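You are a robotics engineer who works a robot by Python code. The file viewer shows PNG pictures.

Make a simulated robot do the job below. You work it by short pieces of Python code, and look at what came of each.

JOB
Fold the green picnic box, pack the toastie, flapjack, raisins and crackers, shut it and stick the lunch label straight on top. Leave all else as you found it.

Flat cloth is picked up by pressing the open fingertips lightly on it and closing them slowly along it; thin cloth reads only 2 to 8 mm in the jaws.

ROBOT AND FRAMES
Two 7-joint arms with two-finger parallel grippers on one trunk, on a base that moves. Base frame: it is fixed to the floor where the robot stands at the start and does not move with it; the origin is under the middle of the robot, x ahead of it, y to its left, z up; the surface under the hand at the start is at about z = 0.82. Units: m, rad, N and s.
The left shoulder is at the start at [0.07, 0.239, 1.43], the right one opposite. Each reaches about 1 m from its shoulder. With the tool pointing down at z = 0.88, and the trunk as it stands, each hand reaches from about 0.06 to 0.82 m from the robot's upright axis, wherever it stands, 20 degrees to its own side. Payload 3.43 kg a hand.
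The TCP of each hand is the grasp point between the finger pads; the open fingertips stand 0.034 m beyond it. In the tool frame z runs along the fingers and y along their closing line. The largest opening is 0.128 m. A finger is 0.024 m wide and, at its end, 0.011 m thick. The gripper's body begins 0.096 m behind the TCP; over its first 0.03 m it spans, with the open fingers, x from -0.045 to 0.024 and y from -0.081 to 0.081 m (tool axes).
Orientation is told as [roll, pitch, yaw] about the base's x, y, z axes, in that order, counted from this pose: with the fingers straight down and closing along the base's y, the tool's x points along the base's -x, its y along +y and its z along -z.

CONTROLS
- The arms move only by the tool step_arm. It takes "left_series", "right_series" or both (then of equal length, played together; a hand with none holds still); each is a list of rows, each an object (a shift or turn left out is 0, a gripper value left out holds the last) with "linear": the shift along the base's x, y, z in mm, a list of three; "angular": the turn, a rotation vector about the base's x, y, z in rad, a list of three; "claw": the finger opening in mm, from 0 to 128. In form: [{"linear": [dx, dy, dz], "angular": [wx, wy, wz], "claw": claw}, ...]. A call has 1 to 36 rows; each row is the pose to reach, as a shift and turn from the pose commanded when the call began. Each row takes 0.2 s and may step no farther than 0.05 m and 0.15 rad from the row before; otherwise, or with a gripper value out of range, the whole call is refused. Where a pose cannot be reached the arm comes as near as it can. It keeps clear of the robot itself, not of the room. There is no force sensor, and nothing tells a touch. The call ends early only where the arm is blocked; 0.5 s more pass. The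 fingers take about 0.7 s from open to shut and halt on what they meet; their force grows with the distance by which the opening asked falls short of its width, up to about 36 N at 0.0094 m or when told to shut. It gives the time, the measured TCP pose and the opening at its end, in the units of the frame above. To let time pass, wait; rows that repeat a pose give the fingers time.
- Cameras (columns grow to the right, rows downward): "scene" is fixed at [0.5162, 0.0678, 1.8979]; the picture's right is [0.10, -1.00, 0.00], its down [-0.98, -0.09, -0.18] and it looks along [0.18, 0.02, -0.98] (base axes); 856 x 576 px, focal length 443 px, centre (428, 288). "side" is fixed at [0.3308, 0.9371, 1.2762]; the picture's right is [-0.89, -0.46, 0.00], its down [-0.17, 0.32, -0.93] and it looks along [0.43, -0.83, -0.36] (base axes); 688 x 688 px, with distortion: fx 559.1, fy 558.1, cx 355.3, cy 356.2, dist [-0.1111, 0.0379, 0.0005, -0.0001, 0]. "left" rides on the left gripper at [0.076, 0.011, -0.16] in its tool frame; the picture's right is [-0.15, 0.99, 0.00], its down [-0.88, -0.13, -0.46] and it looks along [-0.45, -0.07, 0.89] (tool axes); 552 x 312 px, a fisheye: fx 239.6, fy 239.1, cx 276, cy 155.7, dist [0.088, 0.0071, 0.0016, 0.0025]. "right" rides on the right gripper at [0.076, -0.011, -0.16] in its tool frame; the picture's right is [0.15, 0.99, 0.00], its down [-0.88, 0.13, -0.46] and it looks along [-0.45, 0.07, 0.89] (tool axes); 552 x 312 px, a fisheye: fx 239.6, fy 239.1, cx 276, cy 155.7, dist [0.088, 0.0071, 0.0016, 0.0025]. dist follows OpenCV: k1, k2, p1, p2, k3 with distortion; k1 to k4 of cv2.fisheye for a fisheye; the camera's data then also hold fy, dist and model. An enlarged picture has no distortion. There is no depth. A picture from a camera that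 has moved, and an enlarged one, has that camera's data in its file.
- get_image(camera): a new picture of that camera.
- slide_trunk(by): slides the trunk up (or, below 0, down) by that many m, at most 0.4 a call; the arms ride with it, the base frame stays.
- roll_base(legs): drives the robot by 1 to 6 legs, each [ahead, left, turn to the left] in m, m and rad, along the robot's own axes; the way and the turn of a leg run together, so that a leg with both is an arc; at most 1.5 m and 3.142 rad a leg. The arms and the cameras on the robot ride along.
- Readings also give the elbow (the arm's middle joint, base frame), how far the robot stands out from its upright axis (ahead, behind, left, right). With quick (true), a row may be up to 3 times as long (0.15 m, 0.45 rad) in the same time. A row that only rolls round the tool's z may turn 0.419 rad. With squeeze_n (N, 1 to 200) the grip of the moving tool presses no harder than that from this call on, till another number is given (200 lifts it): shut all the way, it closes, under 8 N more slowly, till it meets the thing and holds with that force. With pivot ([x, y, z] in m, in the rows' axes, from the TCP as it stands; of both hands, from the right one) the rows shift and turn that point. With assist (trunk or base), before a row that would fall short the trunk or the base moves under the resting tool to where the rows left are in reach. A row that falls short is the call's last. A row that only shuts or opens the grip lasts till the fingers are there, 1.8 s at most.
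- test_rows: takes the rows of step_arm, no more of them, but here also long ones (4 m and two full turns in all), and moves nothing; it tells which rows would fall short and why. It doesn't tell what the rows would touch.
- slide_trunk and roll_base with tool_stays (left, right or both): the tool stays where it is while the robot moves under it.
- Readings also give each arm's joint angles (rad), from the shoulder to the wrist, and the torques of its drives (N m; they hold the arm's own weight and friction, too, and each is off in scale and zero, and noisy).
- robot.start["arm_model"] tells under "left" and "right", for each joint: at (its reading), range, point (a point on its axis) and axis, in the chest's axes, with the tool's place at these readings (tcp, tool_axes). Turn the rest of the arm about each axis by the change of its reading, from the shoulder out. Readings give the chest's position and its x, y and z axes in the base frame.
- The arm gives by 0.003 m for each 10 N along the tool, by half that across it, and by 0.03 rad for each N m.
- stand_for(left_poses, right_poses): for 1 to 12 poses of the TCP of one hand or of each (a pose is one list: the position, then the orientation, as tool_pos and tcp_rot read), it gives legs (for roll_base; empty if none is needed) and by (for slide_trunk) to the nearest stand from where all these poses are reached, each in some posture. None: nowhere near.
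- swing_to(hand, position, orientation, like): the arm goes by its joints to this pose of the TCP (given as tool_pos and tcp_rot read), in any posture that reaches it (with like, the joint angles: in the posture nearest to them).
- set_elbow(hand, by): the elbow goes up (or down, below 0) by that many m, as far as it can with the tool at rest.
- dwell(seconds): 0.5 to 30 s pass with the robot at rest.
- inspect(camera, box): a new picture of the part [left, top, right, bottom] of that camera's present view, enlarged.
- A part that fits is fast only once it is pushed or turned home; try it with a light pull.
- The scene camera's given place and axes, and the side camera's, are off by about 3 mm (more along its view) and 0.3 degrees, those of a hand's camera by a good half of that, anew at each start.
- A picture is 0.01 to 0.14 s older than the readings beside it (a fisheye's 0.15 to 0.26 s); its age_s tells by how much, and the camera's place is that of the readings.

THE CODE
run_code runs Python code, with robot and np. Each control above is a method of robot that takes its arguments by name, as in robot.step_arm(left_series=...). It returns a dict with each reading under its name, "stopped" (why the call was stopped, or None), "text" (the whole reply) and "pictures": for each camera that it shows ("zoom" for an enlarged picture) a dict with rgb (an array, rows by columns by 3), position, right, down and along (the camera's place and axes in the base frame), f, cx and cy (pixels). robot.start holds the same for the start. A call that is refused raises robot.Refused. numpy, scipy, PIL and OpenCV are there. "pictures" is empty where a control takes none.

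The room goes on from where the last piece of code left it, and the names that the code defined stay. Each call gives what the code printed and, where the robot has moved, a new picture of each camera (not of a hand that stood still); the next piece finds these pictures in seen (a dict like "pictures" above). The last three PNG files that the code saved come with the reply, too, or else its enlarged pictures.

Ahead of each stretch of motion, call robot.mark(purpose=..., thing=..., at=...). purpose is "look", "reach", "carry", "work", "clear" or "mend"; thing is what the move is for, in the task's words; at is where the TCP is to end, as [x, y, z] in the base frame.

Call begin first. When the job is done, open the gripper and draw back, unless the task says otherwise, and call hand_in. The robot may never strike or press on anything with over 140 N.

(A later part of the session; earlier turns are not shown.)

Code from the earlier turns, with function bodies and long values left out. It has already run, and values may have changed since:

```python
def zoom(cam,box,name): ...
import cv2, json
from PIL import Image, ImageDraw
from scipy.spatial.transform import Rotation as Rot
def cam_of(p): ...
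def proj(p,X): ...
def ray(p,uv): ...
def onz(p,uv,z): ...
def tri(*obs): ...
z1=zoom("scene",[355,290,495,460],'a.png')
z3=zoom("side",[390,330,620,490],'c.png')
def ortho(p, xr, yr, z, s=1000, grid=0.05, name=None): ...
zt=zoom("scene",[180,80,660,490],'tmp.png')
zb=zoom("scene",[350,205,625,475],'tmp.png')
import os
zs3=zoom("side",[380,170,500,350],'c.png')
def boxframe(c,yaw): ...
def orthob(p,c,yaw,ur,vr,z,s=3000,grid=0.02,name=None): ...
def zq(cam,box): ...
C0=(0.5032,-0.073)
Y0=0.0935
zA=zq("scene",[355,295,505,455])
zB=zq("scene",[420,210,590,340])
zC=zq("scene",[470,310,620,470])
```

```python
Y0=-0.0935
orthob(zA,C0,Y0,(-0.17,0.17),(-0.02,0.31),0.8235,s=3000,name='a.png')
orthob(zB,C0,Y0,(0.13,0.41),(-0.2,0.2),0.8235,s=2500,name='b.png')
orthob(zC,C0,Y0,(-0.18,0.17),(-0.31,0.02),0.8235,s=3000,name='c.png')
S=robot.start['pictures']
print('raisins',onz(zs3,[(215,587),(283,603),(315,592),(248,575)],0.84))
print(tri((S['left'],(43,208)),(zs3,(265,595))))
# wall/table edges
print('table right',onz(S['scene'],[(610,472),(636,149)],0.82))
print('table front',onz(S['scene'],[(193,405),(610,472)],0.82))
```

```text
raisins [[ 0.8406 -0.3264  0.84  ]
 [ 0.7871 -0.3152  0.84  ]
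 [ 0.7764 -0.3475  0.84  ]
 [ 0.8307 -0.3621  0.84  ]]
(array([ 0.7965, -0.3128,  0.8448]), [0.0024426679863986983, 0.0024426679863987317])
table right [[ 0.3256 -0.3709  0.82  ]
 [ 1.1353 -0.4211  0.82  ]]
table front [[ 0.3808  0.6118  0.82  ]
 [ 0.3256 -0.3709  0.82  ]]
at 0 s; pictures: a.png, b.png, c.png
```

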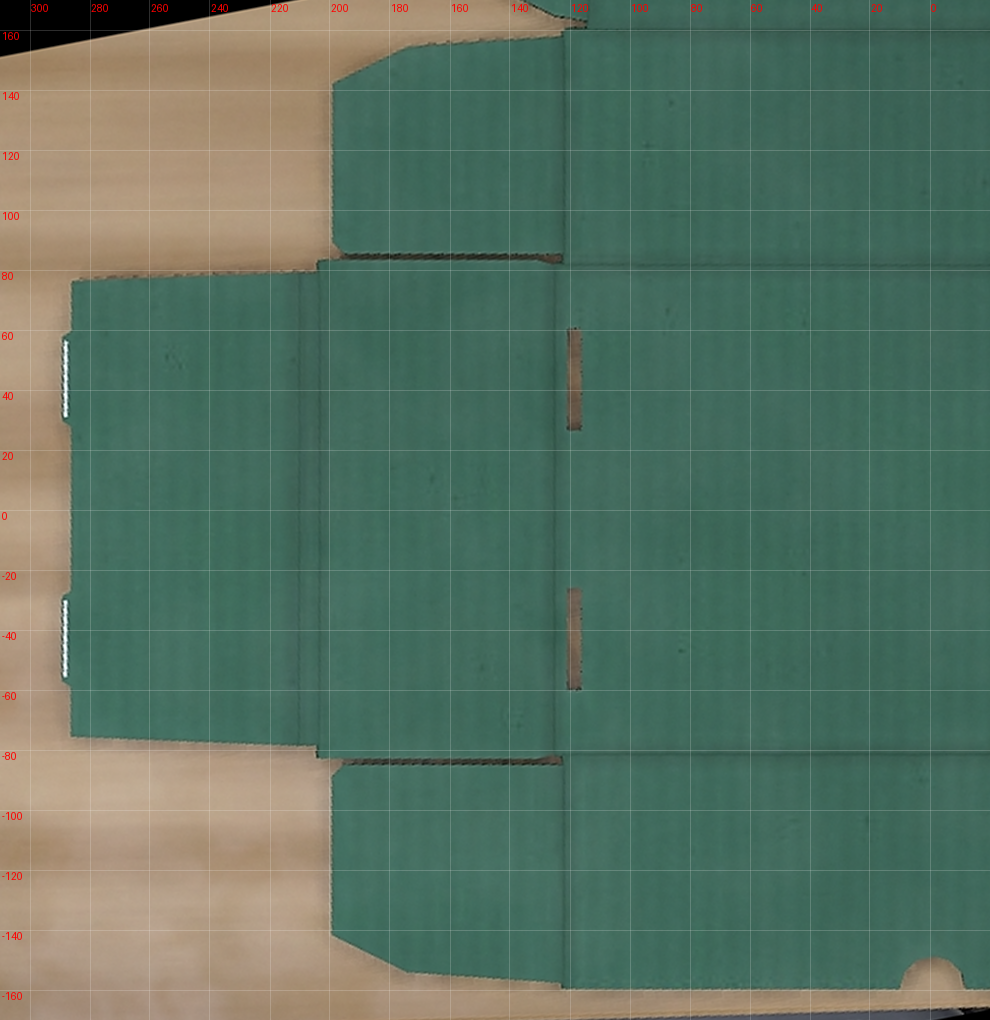

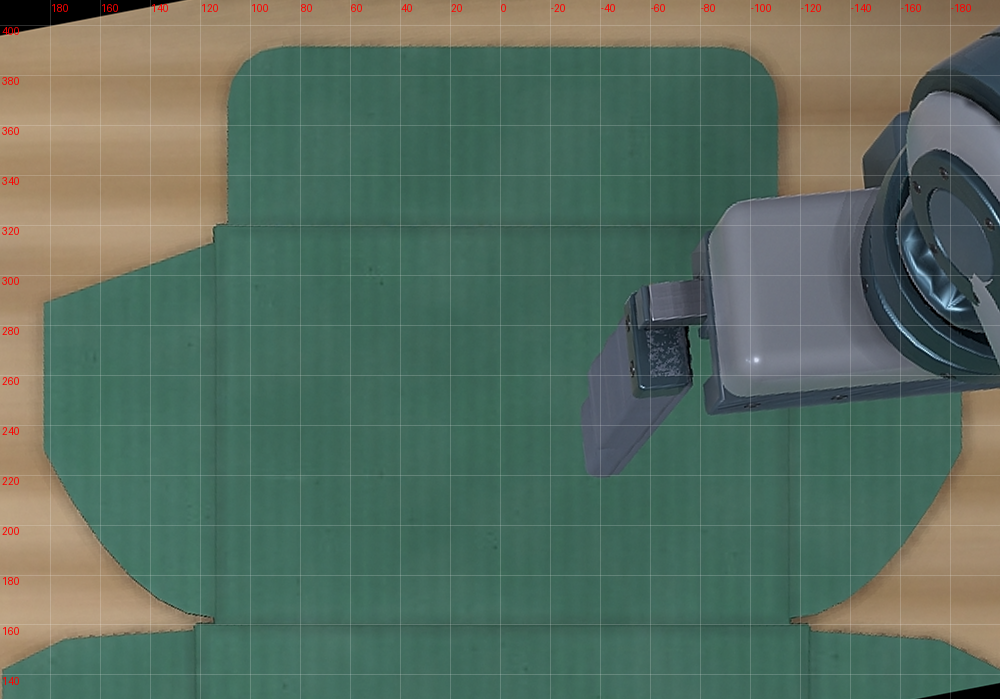

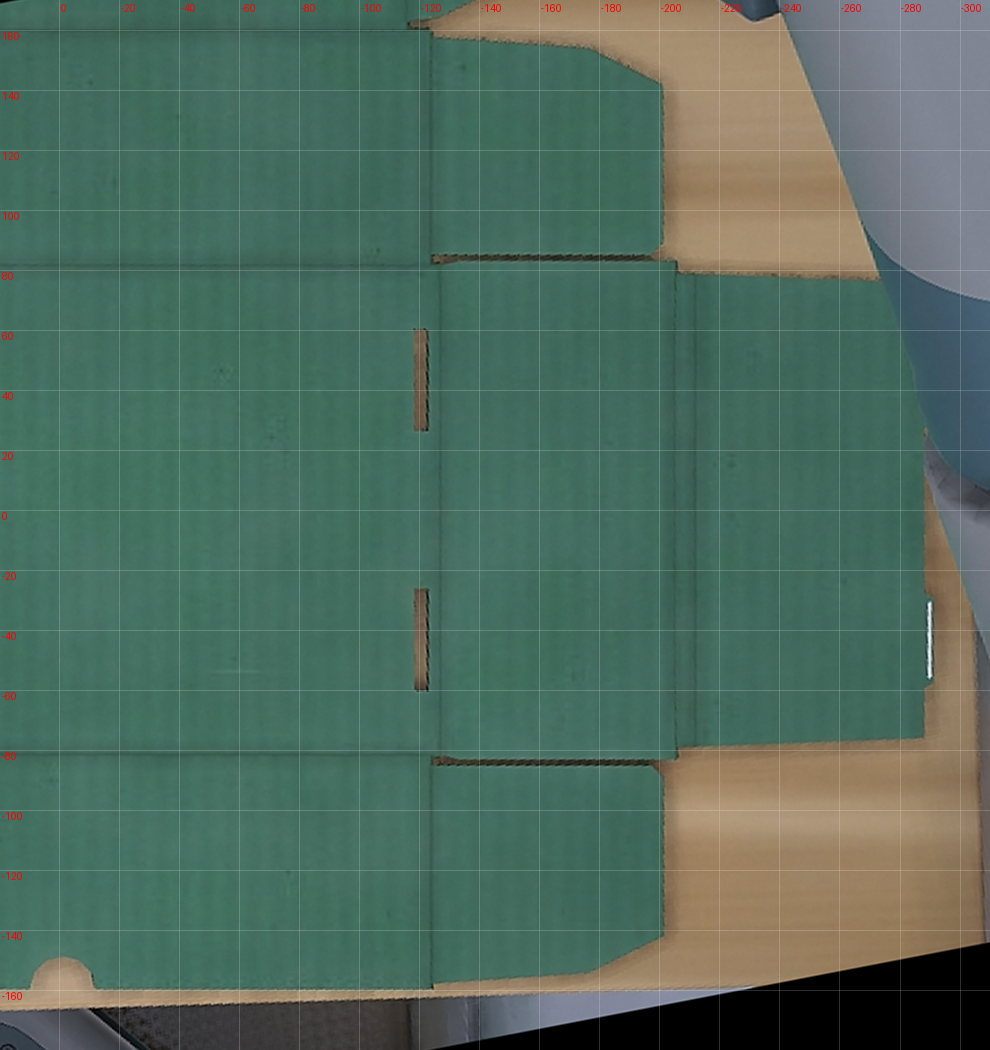

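```python
import time
RD=np.diag([-1.,1,-1])
def rpy2R(r): return Rot.from_euler('xyz',r).as_matrix()@RD
def R2rpy(R): return Rot.from_matrix(R@RD).as_euler('xyz')
def Rx(a): return Rot.from_euler('x',a,degrees=True).as_matrix()
def Ry(a): return Rot.from_euler('y',a,degrees=True).as_matrix()
def Rz(a): return Rot.from_euler('z',a,degrees=True).as_matrix()
AM=robot.start['arm_model']
last=dict(robot.start)
def fk(h,q,chest=None):
    m=AM[h]; R=np.eye(3); t=np.zeros(3); P=[];A=[]
    for i in range(7):
        p=R@np.array(m['point'][i])+t; a=R@np.array(m['axis'][i]); a/=np.linalg.norm(a)
        P.append(p);A.append(a)
        Q=Rot.from_rotvec(a*(q[i]-m['at'][i])).as_matrix()
        R=Q@R; t=Q@(t-p)+p
    tcp=R@np.array(m['tcp'])+t; T=R@np.array(m['tool_axes']).T
    if chest is None: chest=(np.array(last['chest position']),np.array(last['chest axes']).T)
    c,C=chest
    return C@tcp+c, C@T, np.array(P)@C.T+c, np.array(A)@C.T
def ikstep(h,q,p,R,chest=None,n=30):
    q=np.array(q,float); lo,hi=np.array(AM[h]['range']).T
    for k in range(n):
        t,T,P,A=fk(h,q,chest)
        e=np.r_[p-t,Rot.from_matrix(R@T.T).as_rotvec()*0.3]
        if np.linalg.norm(e)<2e-4: break
        J=np.vstack([np.cross(A,t-P).T,A.T*0.3])
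        free=np.ones(7,bool)
        for _ in range(3):
            Jf=J*free; dq=Jf.T@np.linalg.solve(Jf@Jf.T+1e-4*np.eye(6),e)
            bad=((q+dq>hi)|(q+dq<lo))&free
            if not bad.any():break
            free&=~bad
        s=min(1,0.2/max(1e-9,np.abs(dq).max())); q=np.clip(q+dq*s,lo,hi)
    return q,np.linalg.norm(e)
CMD={}
def sync(h,r=None):
    r=r or last
    CMD[h]=[np.array(r[h+'_tool_pos'],float),rpy2R(r[h+'_tcp_rot']),CMD[h][2] if h in CMD else 128.]
sync('left');sync('right')
def slerp(R0,R1,s): return Rot.from_rotvec(Rot.from_matrix(R1@R0.T).as_rotvec()*s).as_matrix()@R0
def seg(a,b,v=0.04,w=0.12,n=None):
    # poses from a (excluded) to b; pose=[p,R,claw]
    if n is None: n=max(1,int(np.ceil(max(np.linalg.norm(b[0]-a[0])/v,np.linalg.norm(Rot.from_matrix(b[1]@a[1].T).as_rotvec())/w)-1e-9)))
    return [[a[0]+(b[0]-a[0])*s,slerp(a[1],b[1],s),a[2]+(b[2]-a[2])*s] for s in np.arange(1,n+1)/n]
def path(h,*wps,v=0.04,w=0.12):
    cur=CMD[h];out=[]
    for wp in wps:
        b=[np.array(wp[0],float),cur[1] if wp[1] is None else wp[1],cur[2] if wp[2] is None else float(wp[2])]
        o=wp[3] if len(wp)>3 else {}
        out+=seg(cur,b,o.get('v',v),o.get('w',w),o.get('n'));cur=b
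    return out
def rows(h,ps):
    p0,R0,_=CMD[h]
    return [dict(linear=((p-p0)*1000).tolist(),angular=Rot.from_matrix(R@R0.T).as_rotvec().tolist(),claw=float(np.clip(c,0,128))) for p,R,c in ps]
def pad(L,R):
    if L and R:
        n=max(len(L),len(R)); L=L+[L[-1]]*(n-len(L)); R=R+[R[-1]]*(n-len(R))
    return L,R
def predict(h,ps,chest=None,q=None):
    q=last[h+'_joint angles'] if q is None else q; E=[];worst=0
    for p,R,c in ps:
        q,e=ikstep(h,q,p,R,chest);worst=max(worst,e);E.append(fk(h,q,chest)[2][3])
    E=np.array(E);print(h,'pred q',np.round(q,2),'err %.4f'%worst,'elbow end',E[-1],'y range',E[:,1].min().round(3),E[:,1].max().round(3));return q
def test(L=None,R=None):
    L,R=pad(L,R);kw={}
    if L:kw['left_series']=rows('left',L[:36])
    if R:kw['right_series']=rows('right',R[:36])
    print('n rows',len(L or R), robot.test_rows(**kw)['text'])
    if L:predict('left',L)
    if R:predict('right',R)
def status(hs=('left','right')):
    for h in hs:
        p=np.array(last[h+'_tool_pos']);R=rpy2R(last[h+'_tcp_rot'])
        print(h,'pos',p,'err mm',np.round((p-CMD[h][0])*1000,1),'rot err',np.round(Rot.from_matrix(R@CMD[h][1].T).as_rotvec(),3),'open',last[h+'_opening'],'elbow',last[h+'_elbow'],'q',np.round(last[h+'_joint angles'],2))
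    print('t',last['clock'],'out',last['stands out'],'base',last['robot x, y, heading'],'chest',last['chest position'])
def go(L=None,R=None,quiet=False,**kw):
    global last
    L,R=pad(L,R);N=len(L or R)
    for i in range(0,N,36):
        k=dict(kw)
        if L:k['left_series']=rows('left',L[i:i+36])
        if R:k['right_series']=rows('right',R[i:i+36])
        r=robot.step_arm(**k);last=r
        if L:CMD['left']=list(L[i:i+36][-1])
        if R:CMD['right']=list(R[i:i+36][-1])
        if r['stopped']:
            print('STOPPED',r['stopped']);print(r['text']);status();return False
    if not quiet: status([h for h,x in (('left',L),('right',R)) if x])
    return True
for h in('left','right'):
    t,T,P,A=fk(h,last[h+'_joint angles']);print(t,R2rpy(T),P[3],P[5])
print('wall foot',onz(S['scene'],[(531,470),(522,570)],0.0), onz(S['scene'],[(640,150),(634,230)],0.82))
print(robot.test_rows(left_series=[dict(linear=[0,0,-10])]))
```

```text
[0.6024 0.3757 1.0759] [-0.0006 -0.0025  0.0005] [0.3142 0.5379 1.238 ] [0.6018 0.3758 1.3119]
[ 0.6943 -0.1724  1.0505] [ 0.0004 -0.0051  0.0004] [ 0.4042 -0.2994  1.1646] [ 0.6931 -0.1724  1.2865]
wall foot [[ 0.1576 -0.3859  0.    ]
 [-0.2142 -0.371   0.    ]] [[ 1.1335 -0.4315  0.82  ]
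 [ 0.9125 -0.4186  0.82  ]]
{'stopped': None, 'text': 'every row is in reach', 'every row is in reach': '', 'pictures': {}}
at 0 s; pictures: scene, side
```

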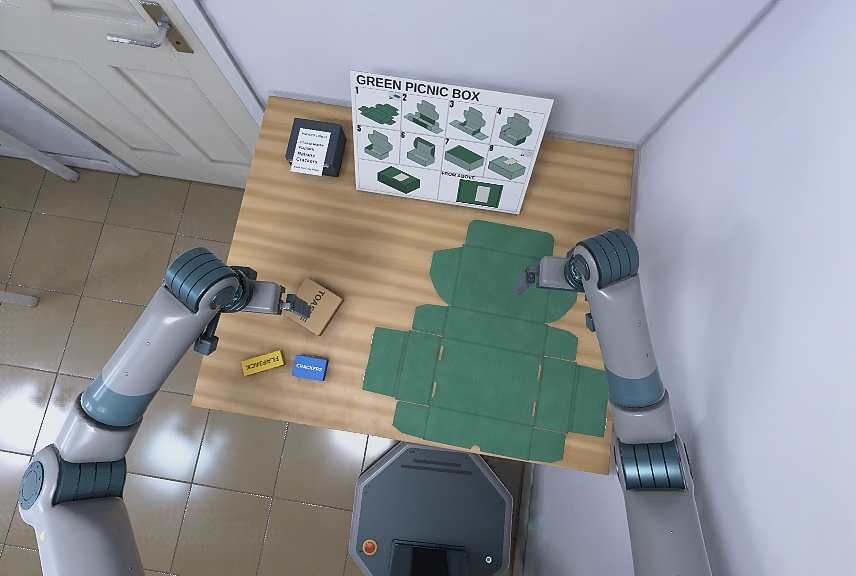

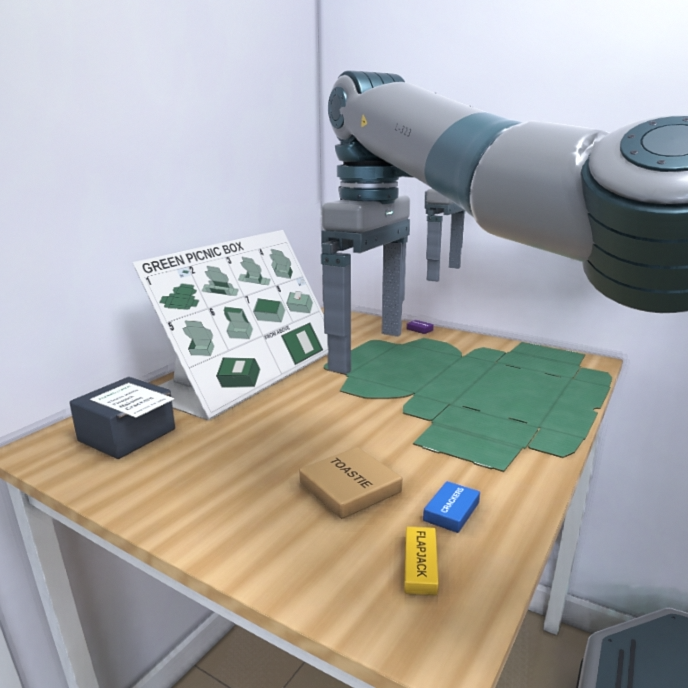

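```python
BX=dict(c=np.array([0.5031,-0.0738]),yaw=np.degrees(-0.0935)); ZT=0.8205
def B(u,v,w,bx=None):
    bx=bx or BX
    return Rz(bx['yaw'])@np.array([u,v,0])/1000+np.array([bx['c'][0],bx['c'][1],ZT+w/1000])
def ori(fwd=0,left=0,spin=0,bx=None):
    # fingers lean: fwd deg toward +u, left deg toward +v ; spin about the finger axis (box frame)
    bx=bx or BX
    return Rz(bx['yaw'])@Rx(left)@Ry(-fwd)@Rz(spin)@RD
def tcp(tip,R,off=(0,0,34)): return np.array(tip)-R@np.array(off,float)/1000
for d in [(-0.03,0.15),(-0.08,0.15),(-0.05,0.2)]:
    print('base',d)
    ch=(np.array(last['chest position'])+[d[0],d[1],0],np.array(last['chest axes']).T)
    sh=np.array([d[0],d[1],0])
    a=[CMD['right'][0]+sh,CMD['right'][1],128]
    R=ori(); b=[tcp(B(50,-40,3),R),R,128]; c=[b[0]+[-0.03,0.06,0],R,128]
    q=predict('right',seg(a,b)+seg(b,c),ch)
    R=ori(0,5);e=[tcp(B(-30,-180,3),R),R,128];predict('right',seg(c,e),ch,q)
    a=[CMD['left'][0]+sh,CMD['left'][1],128]
    R=ori(35); b=[tcp([0.32,0.04,0.81],R),R,128]; c=[b[0]+[0.1,0.0,0.06],R,128]
    q=predict('left',seg(a,b),ch);predict('left',seg(b,c),ch,q)
```

```text
base (-0.03, 0.15)
right pred q [ 0.36  0.29 -0.47  1.59  0.42 -1.78  0.56] err 0.0000 elbow end [ 0.2142 -0.1984  1.0512] y range -0.226 -0.161
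right pred q [ 0.14  0.61 -0.2   1.68  0.71 -1.65  0.33] err 0.0000 elbow end [ 0.121  -0.3306  1.0825] y range -0.331 -0.223
left pred q [ 0.25  0.08 -1.51  1.79 -0.35 -1.62  1.39] err 0.0000 elbow end [0.1497 0.3918 1.013 ] y range 0.392 0.685
left pred q [ 0.41  0.06 -1.37  1.82 -0.17 -1.66  1.27] err 0.0000 elbow end [0.2168 0.3847 1.0367] y range 0.385 0.39
base (-0.08, 0.15)
right pred q [ 0.47  0.26 -0.48  1.42  0.43 -1.73  0.51] err 0.0000 elbow end [ 0.2059 -0.1836  1.0691] y range -0.209 -0.16
right pred q [ 0.27  0.57 -0.24  1.53  0.7  -1.64  0.28] err 0.0000 elbow end [ 0.1186 -0.3154  1.0866] y range -0.315 -0.208
left pred q [ 0.31  0.08 -1.45  1.74 -0.28 -1.57  1.36] err 0.0000 elbow end [0.1267 0.3903 1.0211] y range 0.39 0.683
left pred q [ 0.47  0.06 -1.32  1.73 -0.11 -1.59  1.23] err 0.0000 elbow end [0.193  0.3822 1.0496] y range 0.382 0.388
base (-0.05, 0.2)
right pred q [ 0.39  0.35 -0.43  1.53  0.47 -1.75  0.48] err 0.0000 elbow end [ 0.2024 -0.173   1.0631] y range -0.197 -0.114
right pred q [ 0.19  0.65 -0.17  1.55  0.76 -1.61  0.22] err 0.0000 elbow end [ 0.1167 -0.2948  1.097 ] y range -0.295 -0.196
left pred q [ 0.31 -0.03 -1.53  1.65 -0.3  -1.61  1.42] err 0.0000 elbow end [0.1531 0.3924 1.0226] y range 0.392 0.732
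left pred q [ 0.47 -0.05 -1.39  1.66 -0.14 -1.63  1.29] err 0.0000 elbow end [0.2178 0.3868 1.0505] y range 0.387 0.391
at 0 s; pictures: none, as the robot has not moved
```

```python
robot.mark(purpose="reach",thing="green picnic box",at=[0.648,0.008,1.049])
last=robot.roll_base(legs=[[-0.05,0.18,0]])
print(last['text']); sync('left');sync('right')
```

```text
clock: 2.1
left_tool_pos: [0.557, 0.5594, 1.0731]
left_tcp_rot: [-0.005, 0.002, -0.002]
left_opening: 0.1281
left_joint angles: [0.829, 0.82, -0.744, 1.689, 1.105, -1.833, 0.6]
left_joint torques: [17.49, 10.04, 7.96, 4.13, -0.38, 0.31, 0.03]
left_elbow: [0.2655, 0.7202, 1.2392]
right_tool_pos: [0.6471, 0.0097, 1.0485]
right_tcp_rot: [-0.005, 0.002, -0.004]
right_opening: 0.1282
right_joint angles: [0.833, 0.175, -0.48, 1.342, 0.517, -2.021, 0.464]
right_joint torques: [28.15, 3.5, 4.34, 6.44, 0.09, -0.12, -0.21]
right_elbow: [0.3492, -0.1179, 1.1638]
trunk travel left (down, up): [-0.91, 0.03]
robot x, y, heading: [-0.055, 0.1817, -0.006]
stands out: [0.754, 0.299, 0.629, 0.375]
chest position: [-0.0435, 0.1859, 1.4305]
chest axes: [[1.0, -0.0044, -0.0041], [0.0044, 1.0, -0.0023], [0.0041, 0.0023, 1.0]]
at 2 s; pictures: scene, right, left, side
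```

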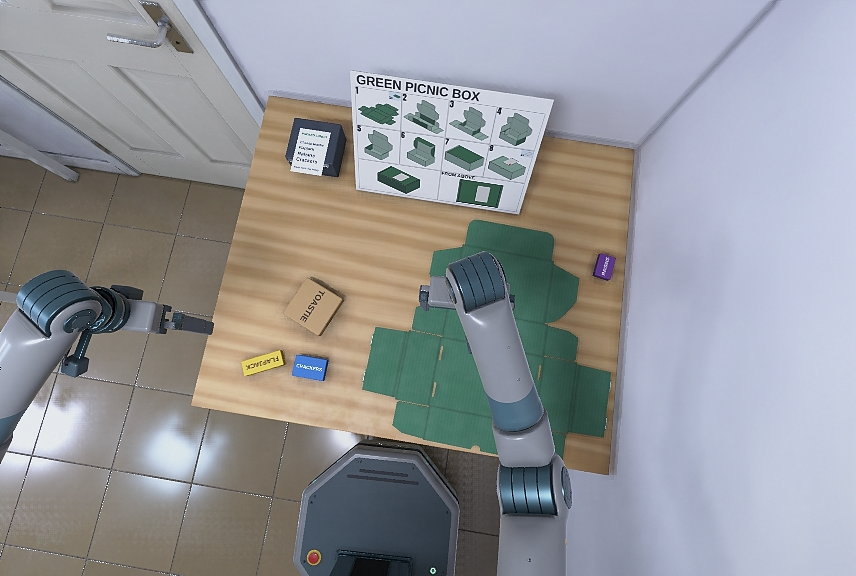

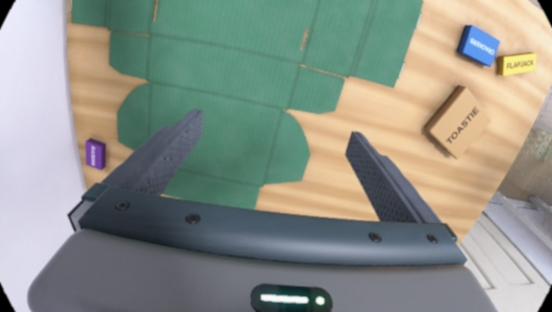

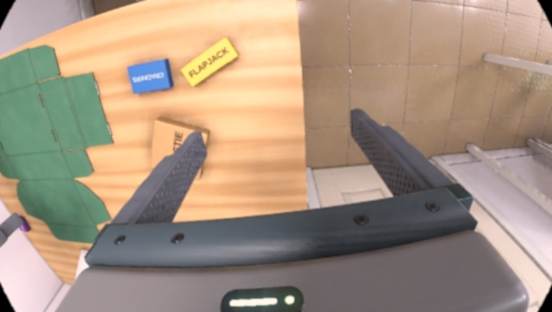

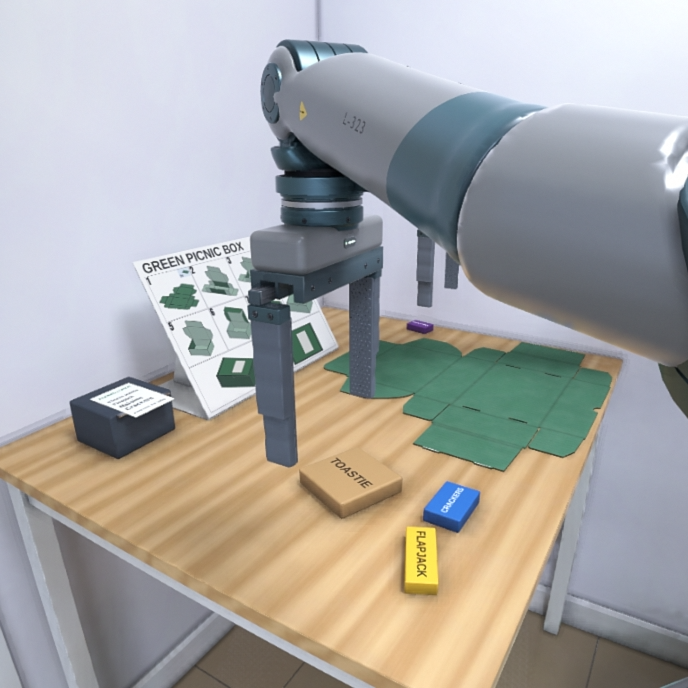

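```python
snap0=dict(sn=zq("scene",[225,265,365,395]),ra=zq("scene",[560,225,650,305]),sn_s=zq("side",[285,430,495,610]),ra_s=zq("side",[365,280,480,370]),lab=zq("scene",[265,110,365,185]),lab_s=zq("side",[60,360,190,470]),full=seen['scene'])
R=ori()
P=path('right',(tcp(B(55,-45,45),R),R,90),(tcp(B(45,-50,9),R),R,90,dict(v=0.02)))
test(R=P)
robot.mark(purpose="reach",thing="green picnic box",at=P[-1][0].tolist())
go(R=P)
print(last['right_joint torques'])
```

```text
n rows 8 every row is in reach
right pred q [ 0.44  0.4  -0.39  1.43  0.51 -1.71  0.39] err 0.0000 elbow end [ 0.2158 -0.2109  1.0823] y range -0.212 -0.133
right pos [ 0.543  -0.1302  0.8655] err mm [-0.2 -2.4  2. ] rot err [ 0.007  0.001 -0.005] open 0.09 elbow [0.2198, -0.2527, 1.1036] q [ 0.49  0.51 -0.57  1.45  0.67 -1.64  0.52]
t 5.0 out [0.661, 0.299, 0.626, 0.517] base [-0.0549, 0.1815, -0.006] chest [-0.045, 0.1831, 1.4284]
[21.91, 9.5, 7.29, 6.57, 0.23, -0.03, -0.1]
at 5 s; pictures: scene, right, side, 029_zoom.png, 030_zoom.png, 031_zoom.png
```

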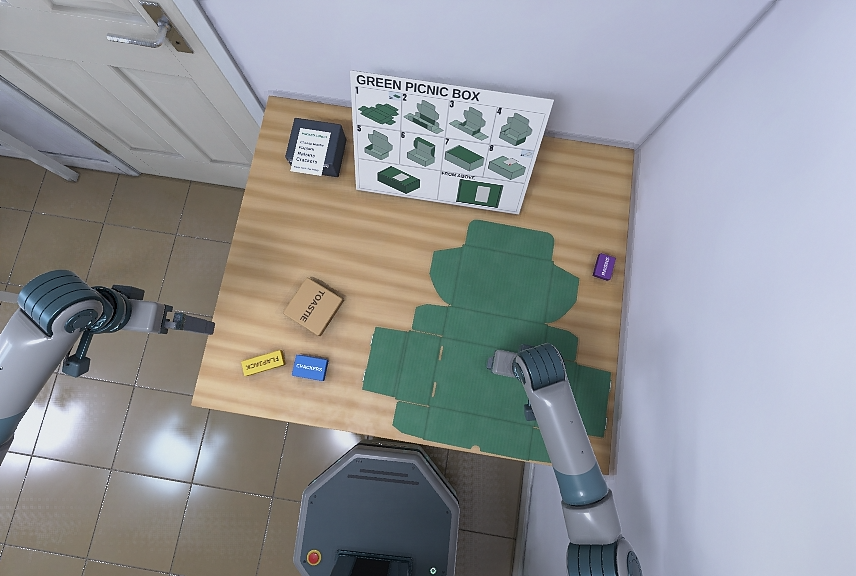

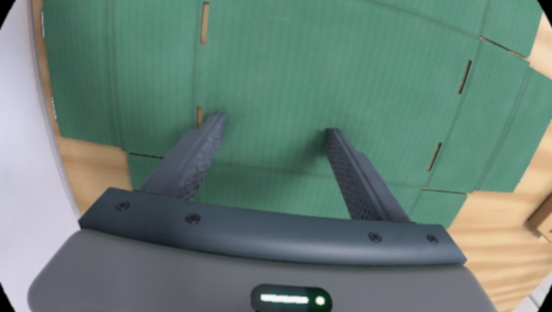

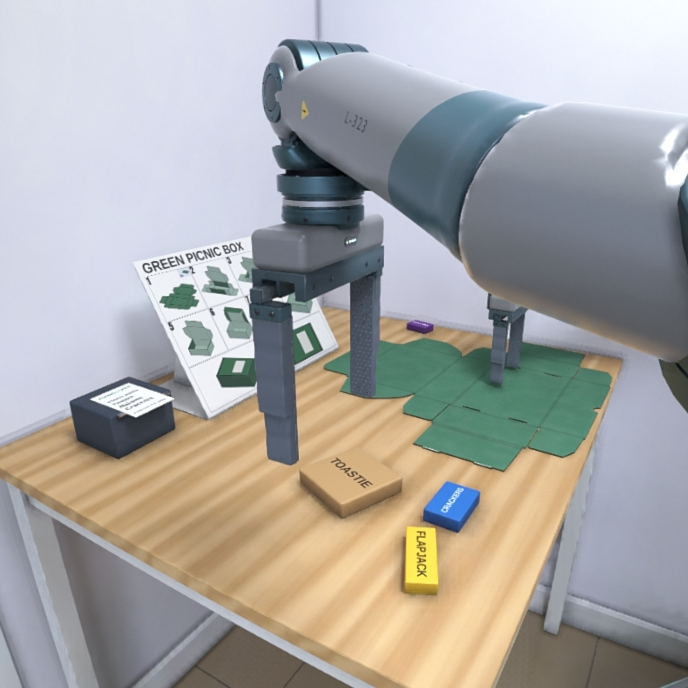

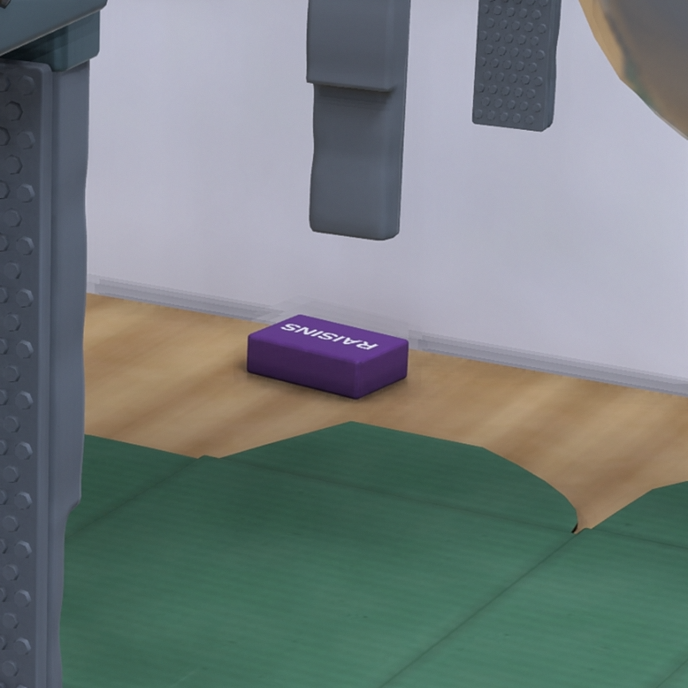

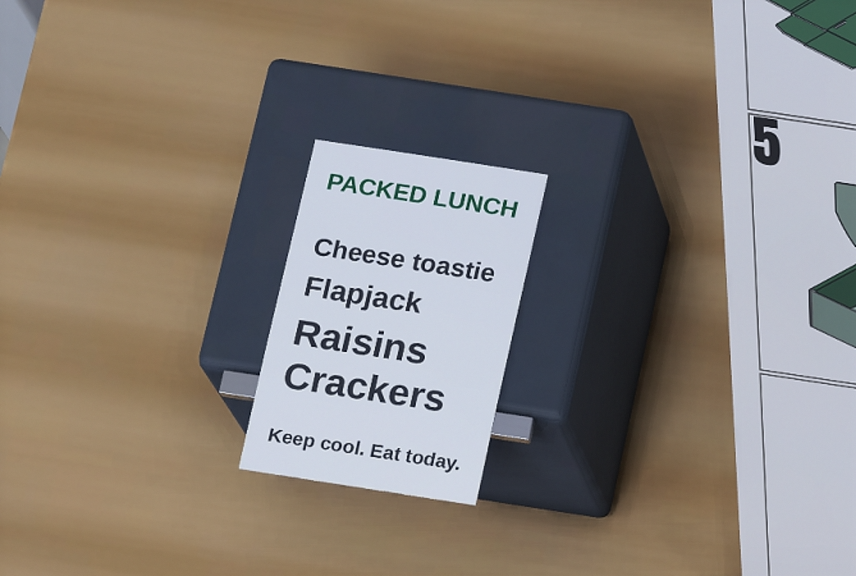

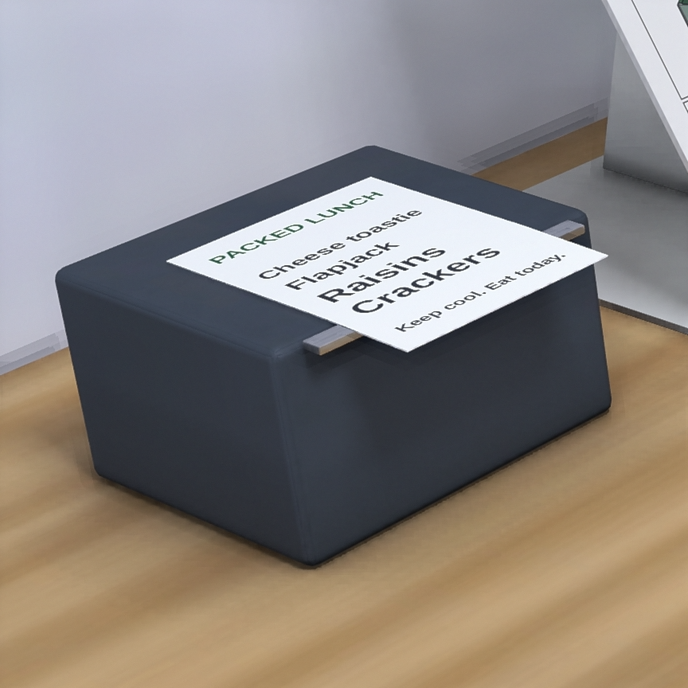

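```python
def wrench(h,r=None,ref=None):
    r=r or last
    t,T,P,A=fk(h,r[h+'_joint angles']);J=np.vstack([np.cross(A,t-P).T,A.T])
    d=np.array(r[h+'_joint torques'])-np.array(ref[h+'_joint torques'])
    return np.linalg.lstsq(J[:3].T,d,rcond=None)[0]
ref=last
p=CMD['right'][0]
P=path('right',(p+[0,0,-0.007],None,None),(p+[0,0,-0.011],None,None))
robot.mark(purpose="work",thing="green picnic box",at=P[-1][0].tolist())
go(R=P);print(last['right_joint torques'],wrench('right',ref=ref))
```

```text
right pos [ 0.5428 -0.129   0.8566] err mm [-0.4 -1.2  4.1] rot err [ 0.002  0.001 -0.001] open 0.0899 elbow [0.2236, -0.2464, 1.1047] q [ 0.49  0.5  -0.58  1.43  0.66 -1.62  0.51]
t 5.8 out [0.66, 0.299, 0.627, 0.514] base [-0.0549, 0.1815, -0.006] chest [-0.046, 0.1842, 1.4291]
[16.97, 7.9, 4.75, 4.73, 0.43, -0.1, -0.26] [-0.9492  1.5233 -8.4314]
at 6 s; pictures: scene, right, side
```

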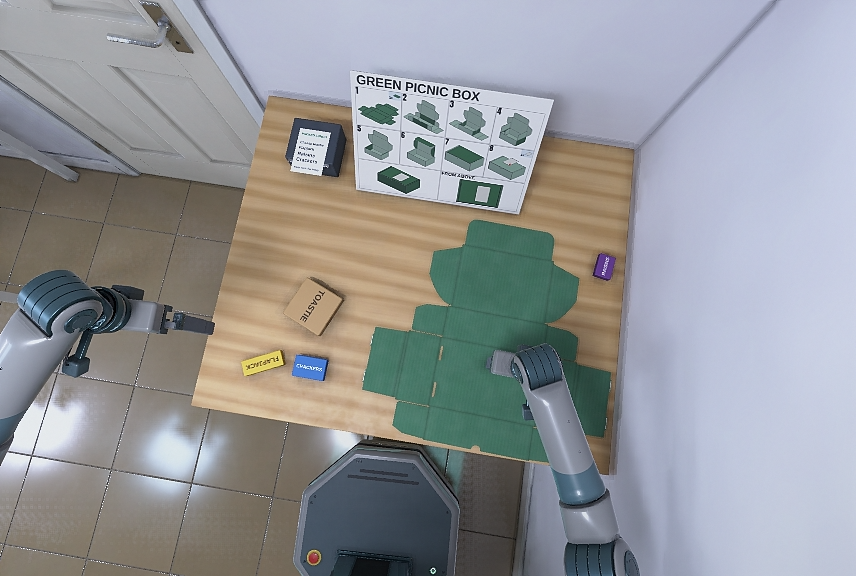

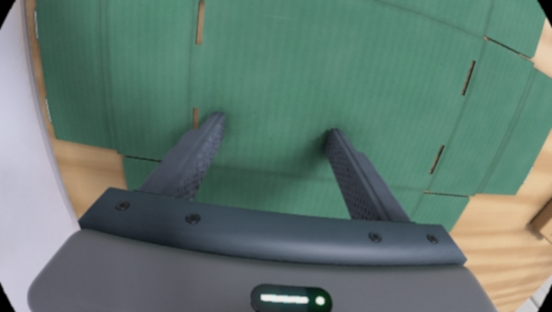

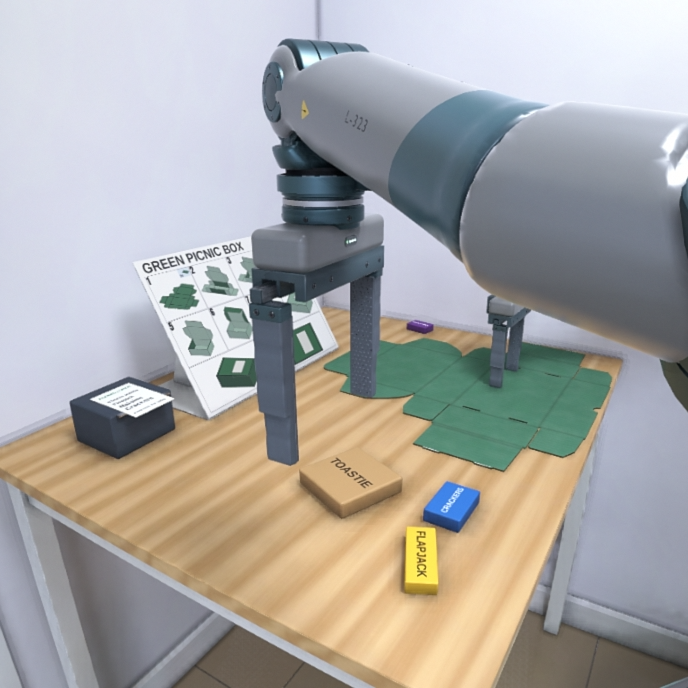

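```python
ZT=0.8198
d=np.array([-0.033,0.062,0])
p=CMD['right'][0]
PR=path('right',(p+d*0.08+[0,0,-0.001],None,None,dict(n=1)),(p+d*0.95+[0,0,-0.001],None,None,dict(n=6)),(p+d+[0,0,-0.001],None,None,dict(n=1)))
BX['c']=BX['c']+d[:2]
RL=ori(40)
CORN=(-12,0,34)
PL=path('left',(tcp(B(-205,65,30),RL,CORN),RL,60),v=0.042)
test(PL,PR)
robot.mark(purpose="carry",thing="green picnic box",at=PR[-1][0].tolist())
go(PL,PR);print(wrench('right',ref=ref))
```

```text
n rows 15 every row is in reach
left pred q [ 0.21  0.08 -1.6   1.88 -0.49 -1.72  1.42] err 0.0000 elbow end [0.1084 0.4246 1.0093] y range 0.425 0.717
right pred q [ 0.44  0.43 -0.62  1.53  0.6  -1.67  0.63] err 0.0002 elbow end [ 0.2098 -0.2212  1.0827] y range -0.241 -0.221
left pos [0.2407 0.0739 0.8691] err mm [-0.5 -1.1  1. ] rot err [ 0.002 -0.     0.002] open 0.06 elbow [0.1261, 0.4219, 1.0145] q [ 0.25  0.08 -1.65  1.88 -0.46 -1.76  1.47]
right pos [ 0.5099 -0.0693  0.8562] err mm [-0.3 -3.5  4.7] rot err [ 0.002 -0.001  0.001] open 0.0897 elbow [0.207, -0.225, 1.0855] q [ 0.44  0.44 -0.61  1.56  0.6  -1.68  0.63]
t 10.0 out [0.614, 0.299, 0.311, 0.494] base [-0.0549, 0.1815, -0.006] chest [-0.048, 0.1821, 1.4294]
[ -1.8269   6.6592 -16.3464]
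at 10 s; pictures: scene, right, left, side
```

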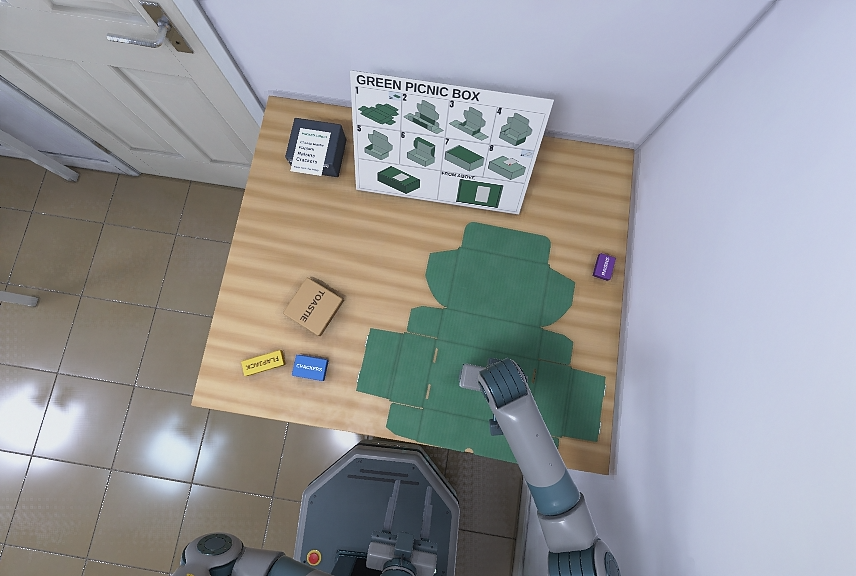

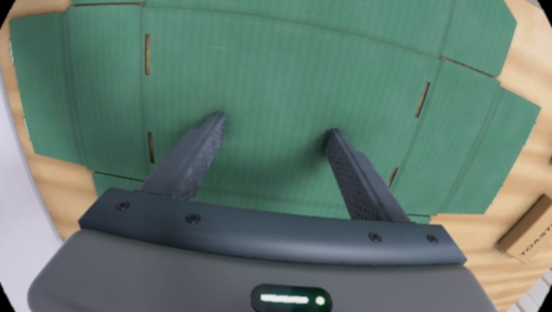

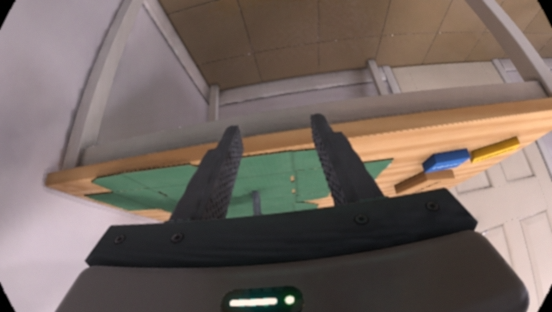

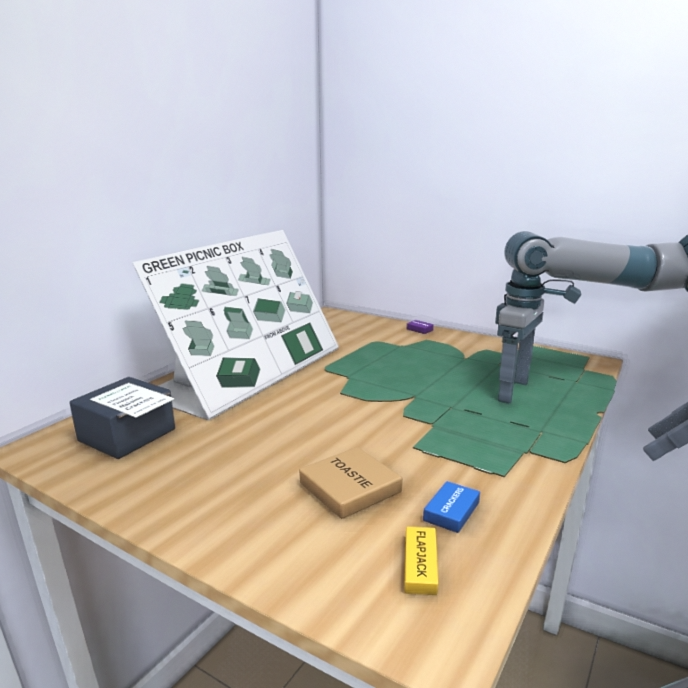

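```python
ANG=dict(F=0,K=0,lid=0,tuck=0,dL=0,dR=0,eFL=0,eFR=0,eKL=0,eKR=0,oL=0,sL=0,iL=0,oR=0,sR=0,iR=0)
def hinge(pt,ax,a):
    R=Rot.from_rotvec(np.array(ax,float)*np.radians(a)).as_matrix();M=np.eye(4);M[:3,:3]=R;M[:3,3]=np.array(pt)-R@np.array(pt,float);return M
HZ=1.5
def panels(A=None):
    A={**ANG,**(A or {})};T={};G={}
    T['base']=np.eye(4);G['base']=[(81.7,126),(81.7,-126),(-81.7,-126),(-81.7,126)]
    T['F']=hinge((-81.7,0,HZ),(0,1,0),A['F']);G['F']=[(-81.7,123.2),(-160,123.2),(-160,10),(-149,0),(-160,-10),(-160,-123.2),(-81.7,-123.2)]
    T['K']=hinge((81.7,0,HZ),(0,-1,0),A['K']);G['K']=[(81.7,123.2),(160,123.2),(160,-123.2),(81.7,-123.2)]
    T['lid']=T['K']@hinge((160,0,HZ),(0,-1,0),A['lid']);G['lid']=[(160,115),(319.5,115),(319.5,-115),(160,-115)]
    T['tuck']=T['lid']@hinge((319.5,0,HZ),(0,-1,0),A['tuck']);G['tuck']=[(319.5,110),(370,110),(385,104),(391.5,89),(391.5,-89),(385,-104),(370,-110),(319.5,-110)]
    for n,s in(('L',1),('R',-1)):
        T['d'+n]=T['lid']@hinge((0,115*s,HZ),(s,0,0),A['d'+n]);G['d'+n]=[(u,v*s) for u,v in[(163,115),(165,126),(170,137),(180,149),(194,162),(212,174),(230,183.3),(289,183.3),(313,115)]]
        for w,t in(('F',-1),('K',1)):
            T['e'+w+n]=T[w]@hinge((0,123.2*s,HZ),(s,0,0),A['e'+w+n]);G['e'+w+n]=[(u*t,v*s) for u,v in[(85,123.2),(85,196.5),(89,200.2),(142,200.2),(154,175),(157.7,123.2)]]
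        T['o'+n]=hinge((0,126*s,HZ),(s,0,0),A['o'+n]);G['o'+n]=[(81,126*s),(83,133*s),(83,204.7*s),(-83,204.7*s),(-83,133*s),(-81,126*s)]
        T['s'+n]=T['o'+n]@hinge((0,204.7*s,HZ),(s,0,0),A['s'+n]);G['s'+n]=[(79,204.7*s),(79,211.2*s),(-79,211.2*s),(-79,204.7*s)]
        T['i'+n]=T['s'+n]@hinge((0,211.2*s,HZ),(s,0,0),A['i'+n]);G['i'+n]=[(u,v*s) for u,v in[(79,211.2),(76,287.3),(59,287.3),(57,290.3),(30,290.3),(28,287.3),(-28,287.3),(-30,290.3),(-57,290.3),(-59,287.3),(-76,287.3),(-79,211.2)]]
        for t in(1,-1):
            T['slot%s%d'%(n,t)]=np.eye(4);G['slot%s%d'%(n,t)]=[(26.5*t,117.3*s),(60.5*t,117.3*s),(60.5*t,122*s),(26.5*t,122*s)]
    return T,G
def PW(name,u,v,w=1.5,A=None,bx=None):
    T,_=panels(A);q=T[name]@np.array([u,v,w,1.]);return B(*q[:3],bx=bx)
def toB(X,bx=None):
    bx=bx or BX
    return (np.array(X)-np.array([bx['c'][0],bx['c'][1],ZT]))@Rz(bx['yaw'])*1000
# fixed-camera corrections (added to a point before projecting), filled in below
COFF=dict(scene=np.zeros(3),side=np.zeros(3))
def fix(p):
    p=dict(p);pos=np.array(p['position'])
    for k,c in(('scene',(0.5162,0.0678,1.8979)),('side',(0.3308,0.9371,1.2762))):
        if np.linalg.norm(pos-c)<1e-4:p['position']=pos-COFF[k]
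    return p
def overlay(p,name,A=None,bx=None,scale=1,only=None,w=3):
    T,G=panels(A);p=fix(p)
    I=Image.fromarray(p['rgb']);I=I.resize((I.width*scale,I.height*scale),Image.BICUBIC);d=ImageDraw.Draw(I,'RGBA')
    for k,g in G.items():
        if only and k not in only: continue
        pts=np.array([B(*(T[k]@np.array([u,v,w,1.]))[:3],bx=bx) for u,v in g+g[:1]])
        for a,b in zip(pts[:-1],pts[1:]):
            uv=(proj(p,np.linspace(a,b,8))+0.5)*scale-0.5;d.line([tuple(x) for x in uv],fill=(255,60,60,170),width=1)
    I.save(name)
def zbox(cam,pts,m=8):
    uv=proj(robot.start['pictures'][cam],pts);W,H=(856,576) if cam=='scene' else (688,688)
    b=[max(0,uv[:,0].min()-m),max(0,uv[:,1].min()-m),min(W,uv[:,0].max()+m),min(H,uv[:,1].max()+m)]
    return zq(cam,b)
def sv(p,name): Image.fromarray(p['rgb']).save(name);return p
za=sv(zq("scene",[345,295,505,455]),'a.png'); zb_=sv(zq("scene",[470,300,630,460]),'b.png')
```

```text
at 10 s; pictures: a.png, b.png
```

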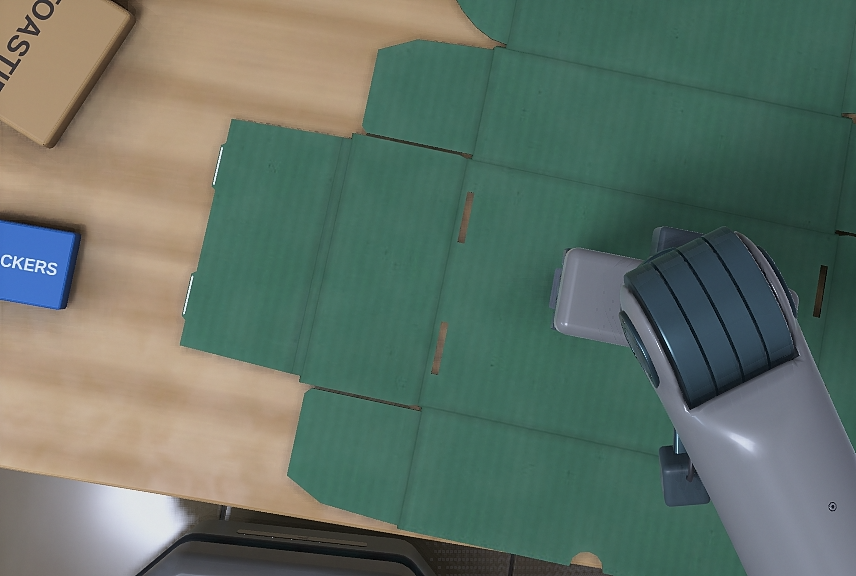

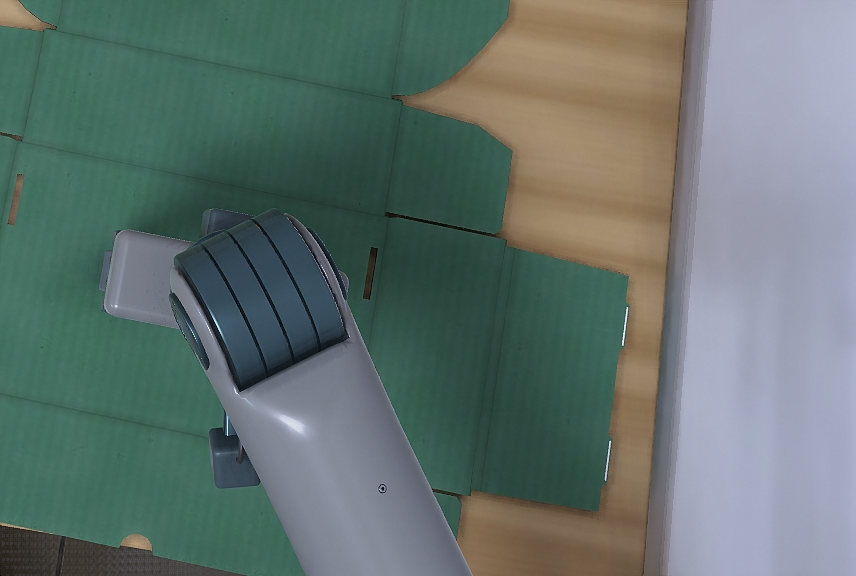

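```python
from scipy.optimize import least_squares
def fitpose(obs,A=None,free=(),quiet=False):
    # obs: (pic,panel,u,v,w,px,py)
    A0={**ANG,**(A or {})}
    def un(x):
        bx=dict(c=x[:2],yaw=x[2]*100);a=dict(A0);a.update({k:x[3+i]*100 for i,k in enumerate(free)});return bx,a
    def res(x):
        bx,a=un(x);r=[]
        for p,n,u,v,w,px,py in obs:
            p=fix(p);X=PW(n,u,v,w,a,bx);o,d=ray(p,(px,py));d=d[0];e=(X-o)-d*((X-o)@d);r+=list(e*1000)
        return np.array(r)
    s=least_squares(res,np.r_[BX['c'],BX['yaw']/100,[A0[k]/100 for k in free]])
    bx,a=un(s.x)
    if not quiet:print(bx,{k:round(a[k],1) for k in free},'res',np.round(np.linalg.norm(s.fun.reshape(-1,3),axis=1),1))
    return bx,a
COFF['scene']=np.array([0,0,0.0007])
bx,_=fitpose([(za,'iL',76,287.3,3,232,120),(za,'iL',-76,287.3,3,181,345),(zb_,'iR',76,-287.3,3,628,274),(zb_,'iR',-76,-287.3,3,598,511)])
BX.update(bx)
def fingerpts(h,r=None):
    r=r or last;p=np.array(r[h+'_tool_pos']);R=rpy2R(r[h+'_tcp_rot']);o=r[h+'_opening']/2;out=[]
    for s in(1,-1):
        out.append([[p+R@np.array([x,s*(o+y),z]) for x,y in((-.012,0),(.012,0),(.012,.011),(-.012,.011))] for z in(0.034,-0.01)])
    return np.array(out)
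def drawf(name,p,hs=('left','right'),scale=1,r=None):
    I=Image.open(name);d=ImageDraw.Draw(I,'RGBA');p=fix(p)
    for h in hs:
        for f in fingerpts(h,r):
            a=(proj(p,f[0])+.5)*scale-.5;b=(proj(p,f[1])+.5)*scale-.5
            d.line([tuple(x) for x in list(a)+[a[0]]],fill=(255,255,0,200))
            for i in range(4):d.line([tuple(a[i]),tuple(b[i])],fill=(255,255,0,120))
    I.save(name)
overlay(seen['right'],'a.png',scale=2);drawf('a.png',seen['right'],['right'],2)
z=zq("side",[440,330,600,490]);overlay(z,'b.png');drawf('b.png',z)
z=zq("scene",[350,450,460,560]);sv(z,'c.png');drawf('c.png',z)
```

```text
{'c': array([ 0.4954, -0.0613]), 'yaw': np.float64(-6.011516341767669)} {} res [0.8 0.9 0.9 0.6]
at 10 s; pictures: a.png, b.png, c.png
```

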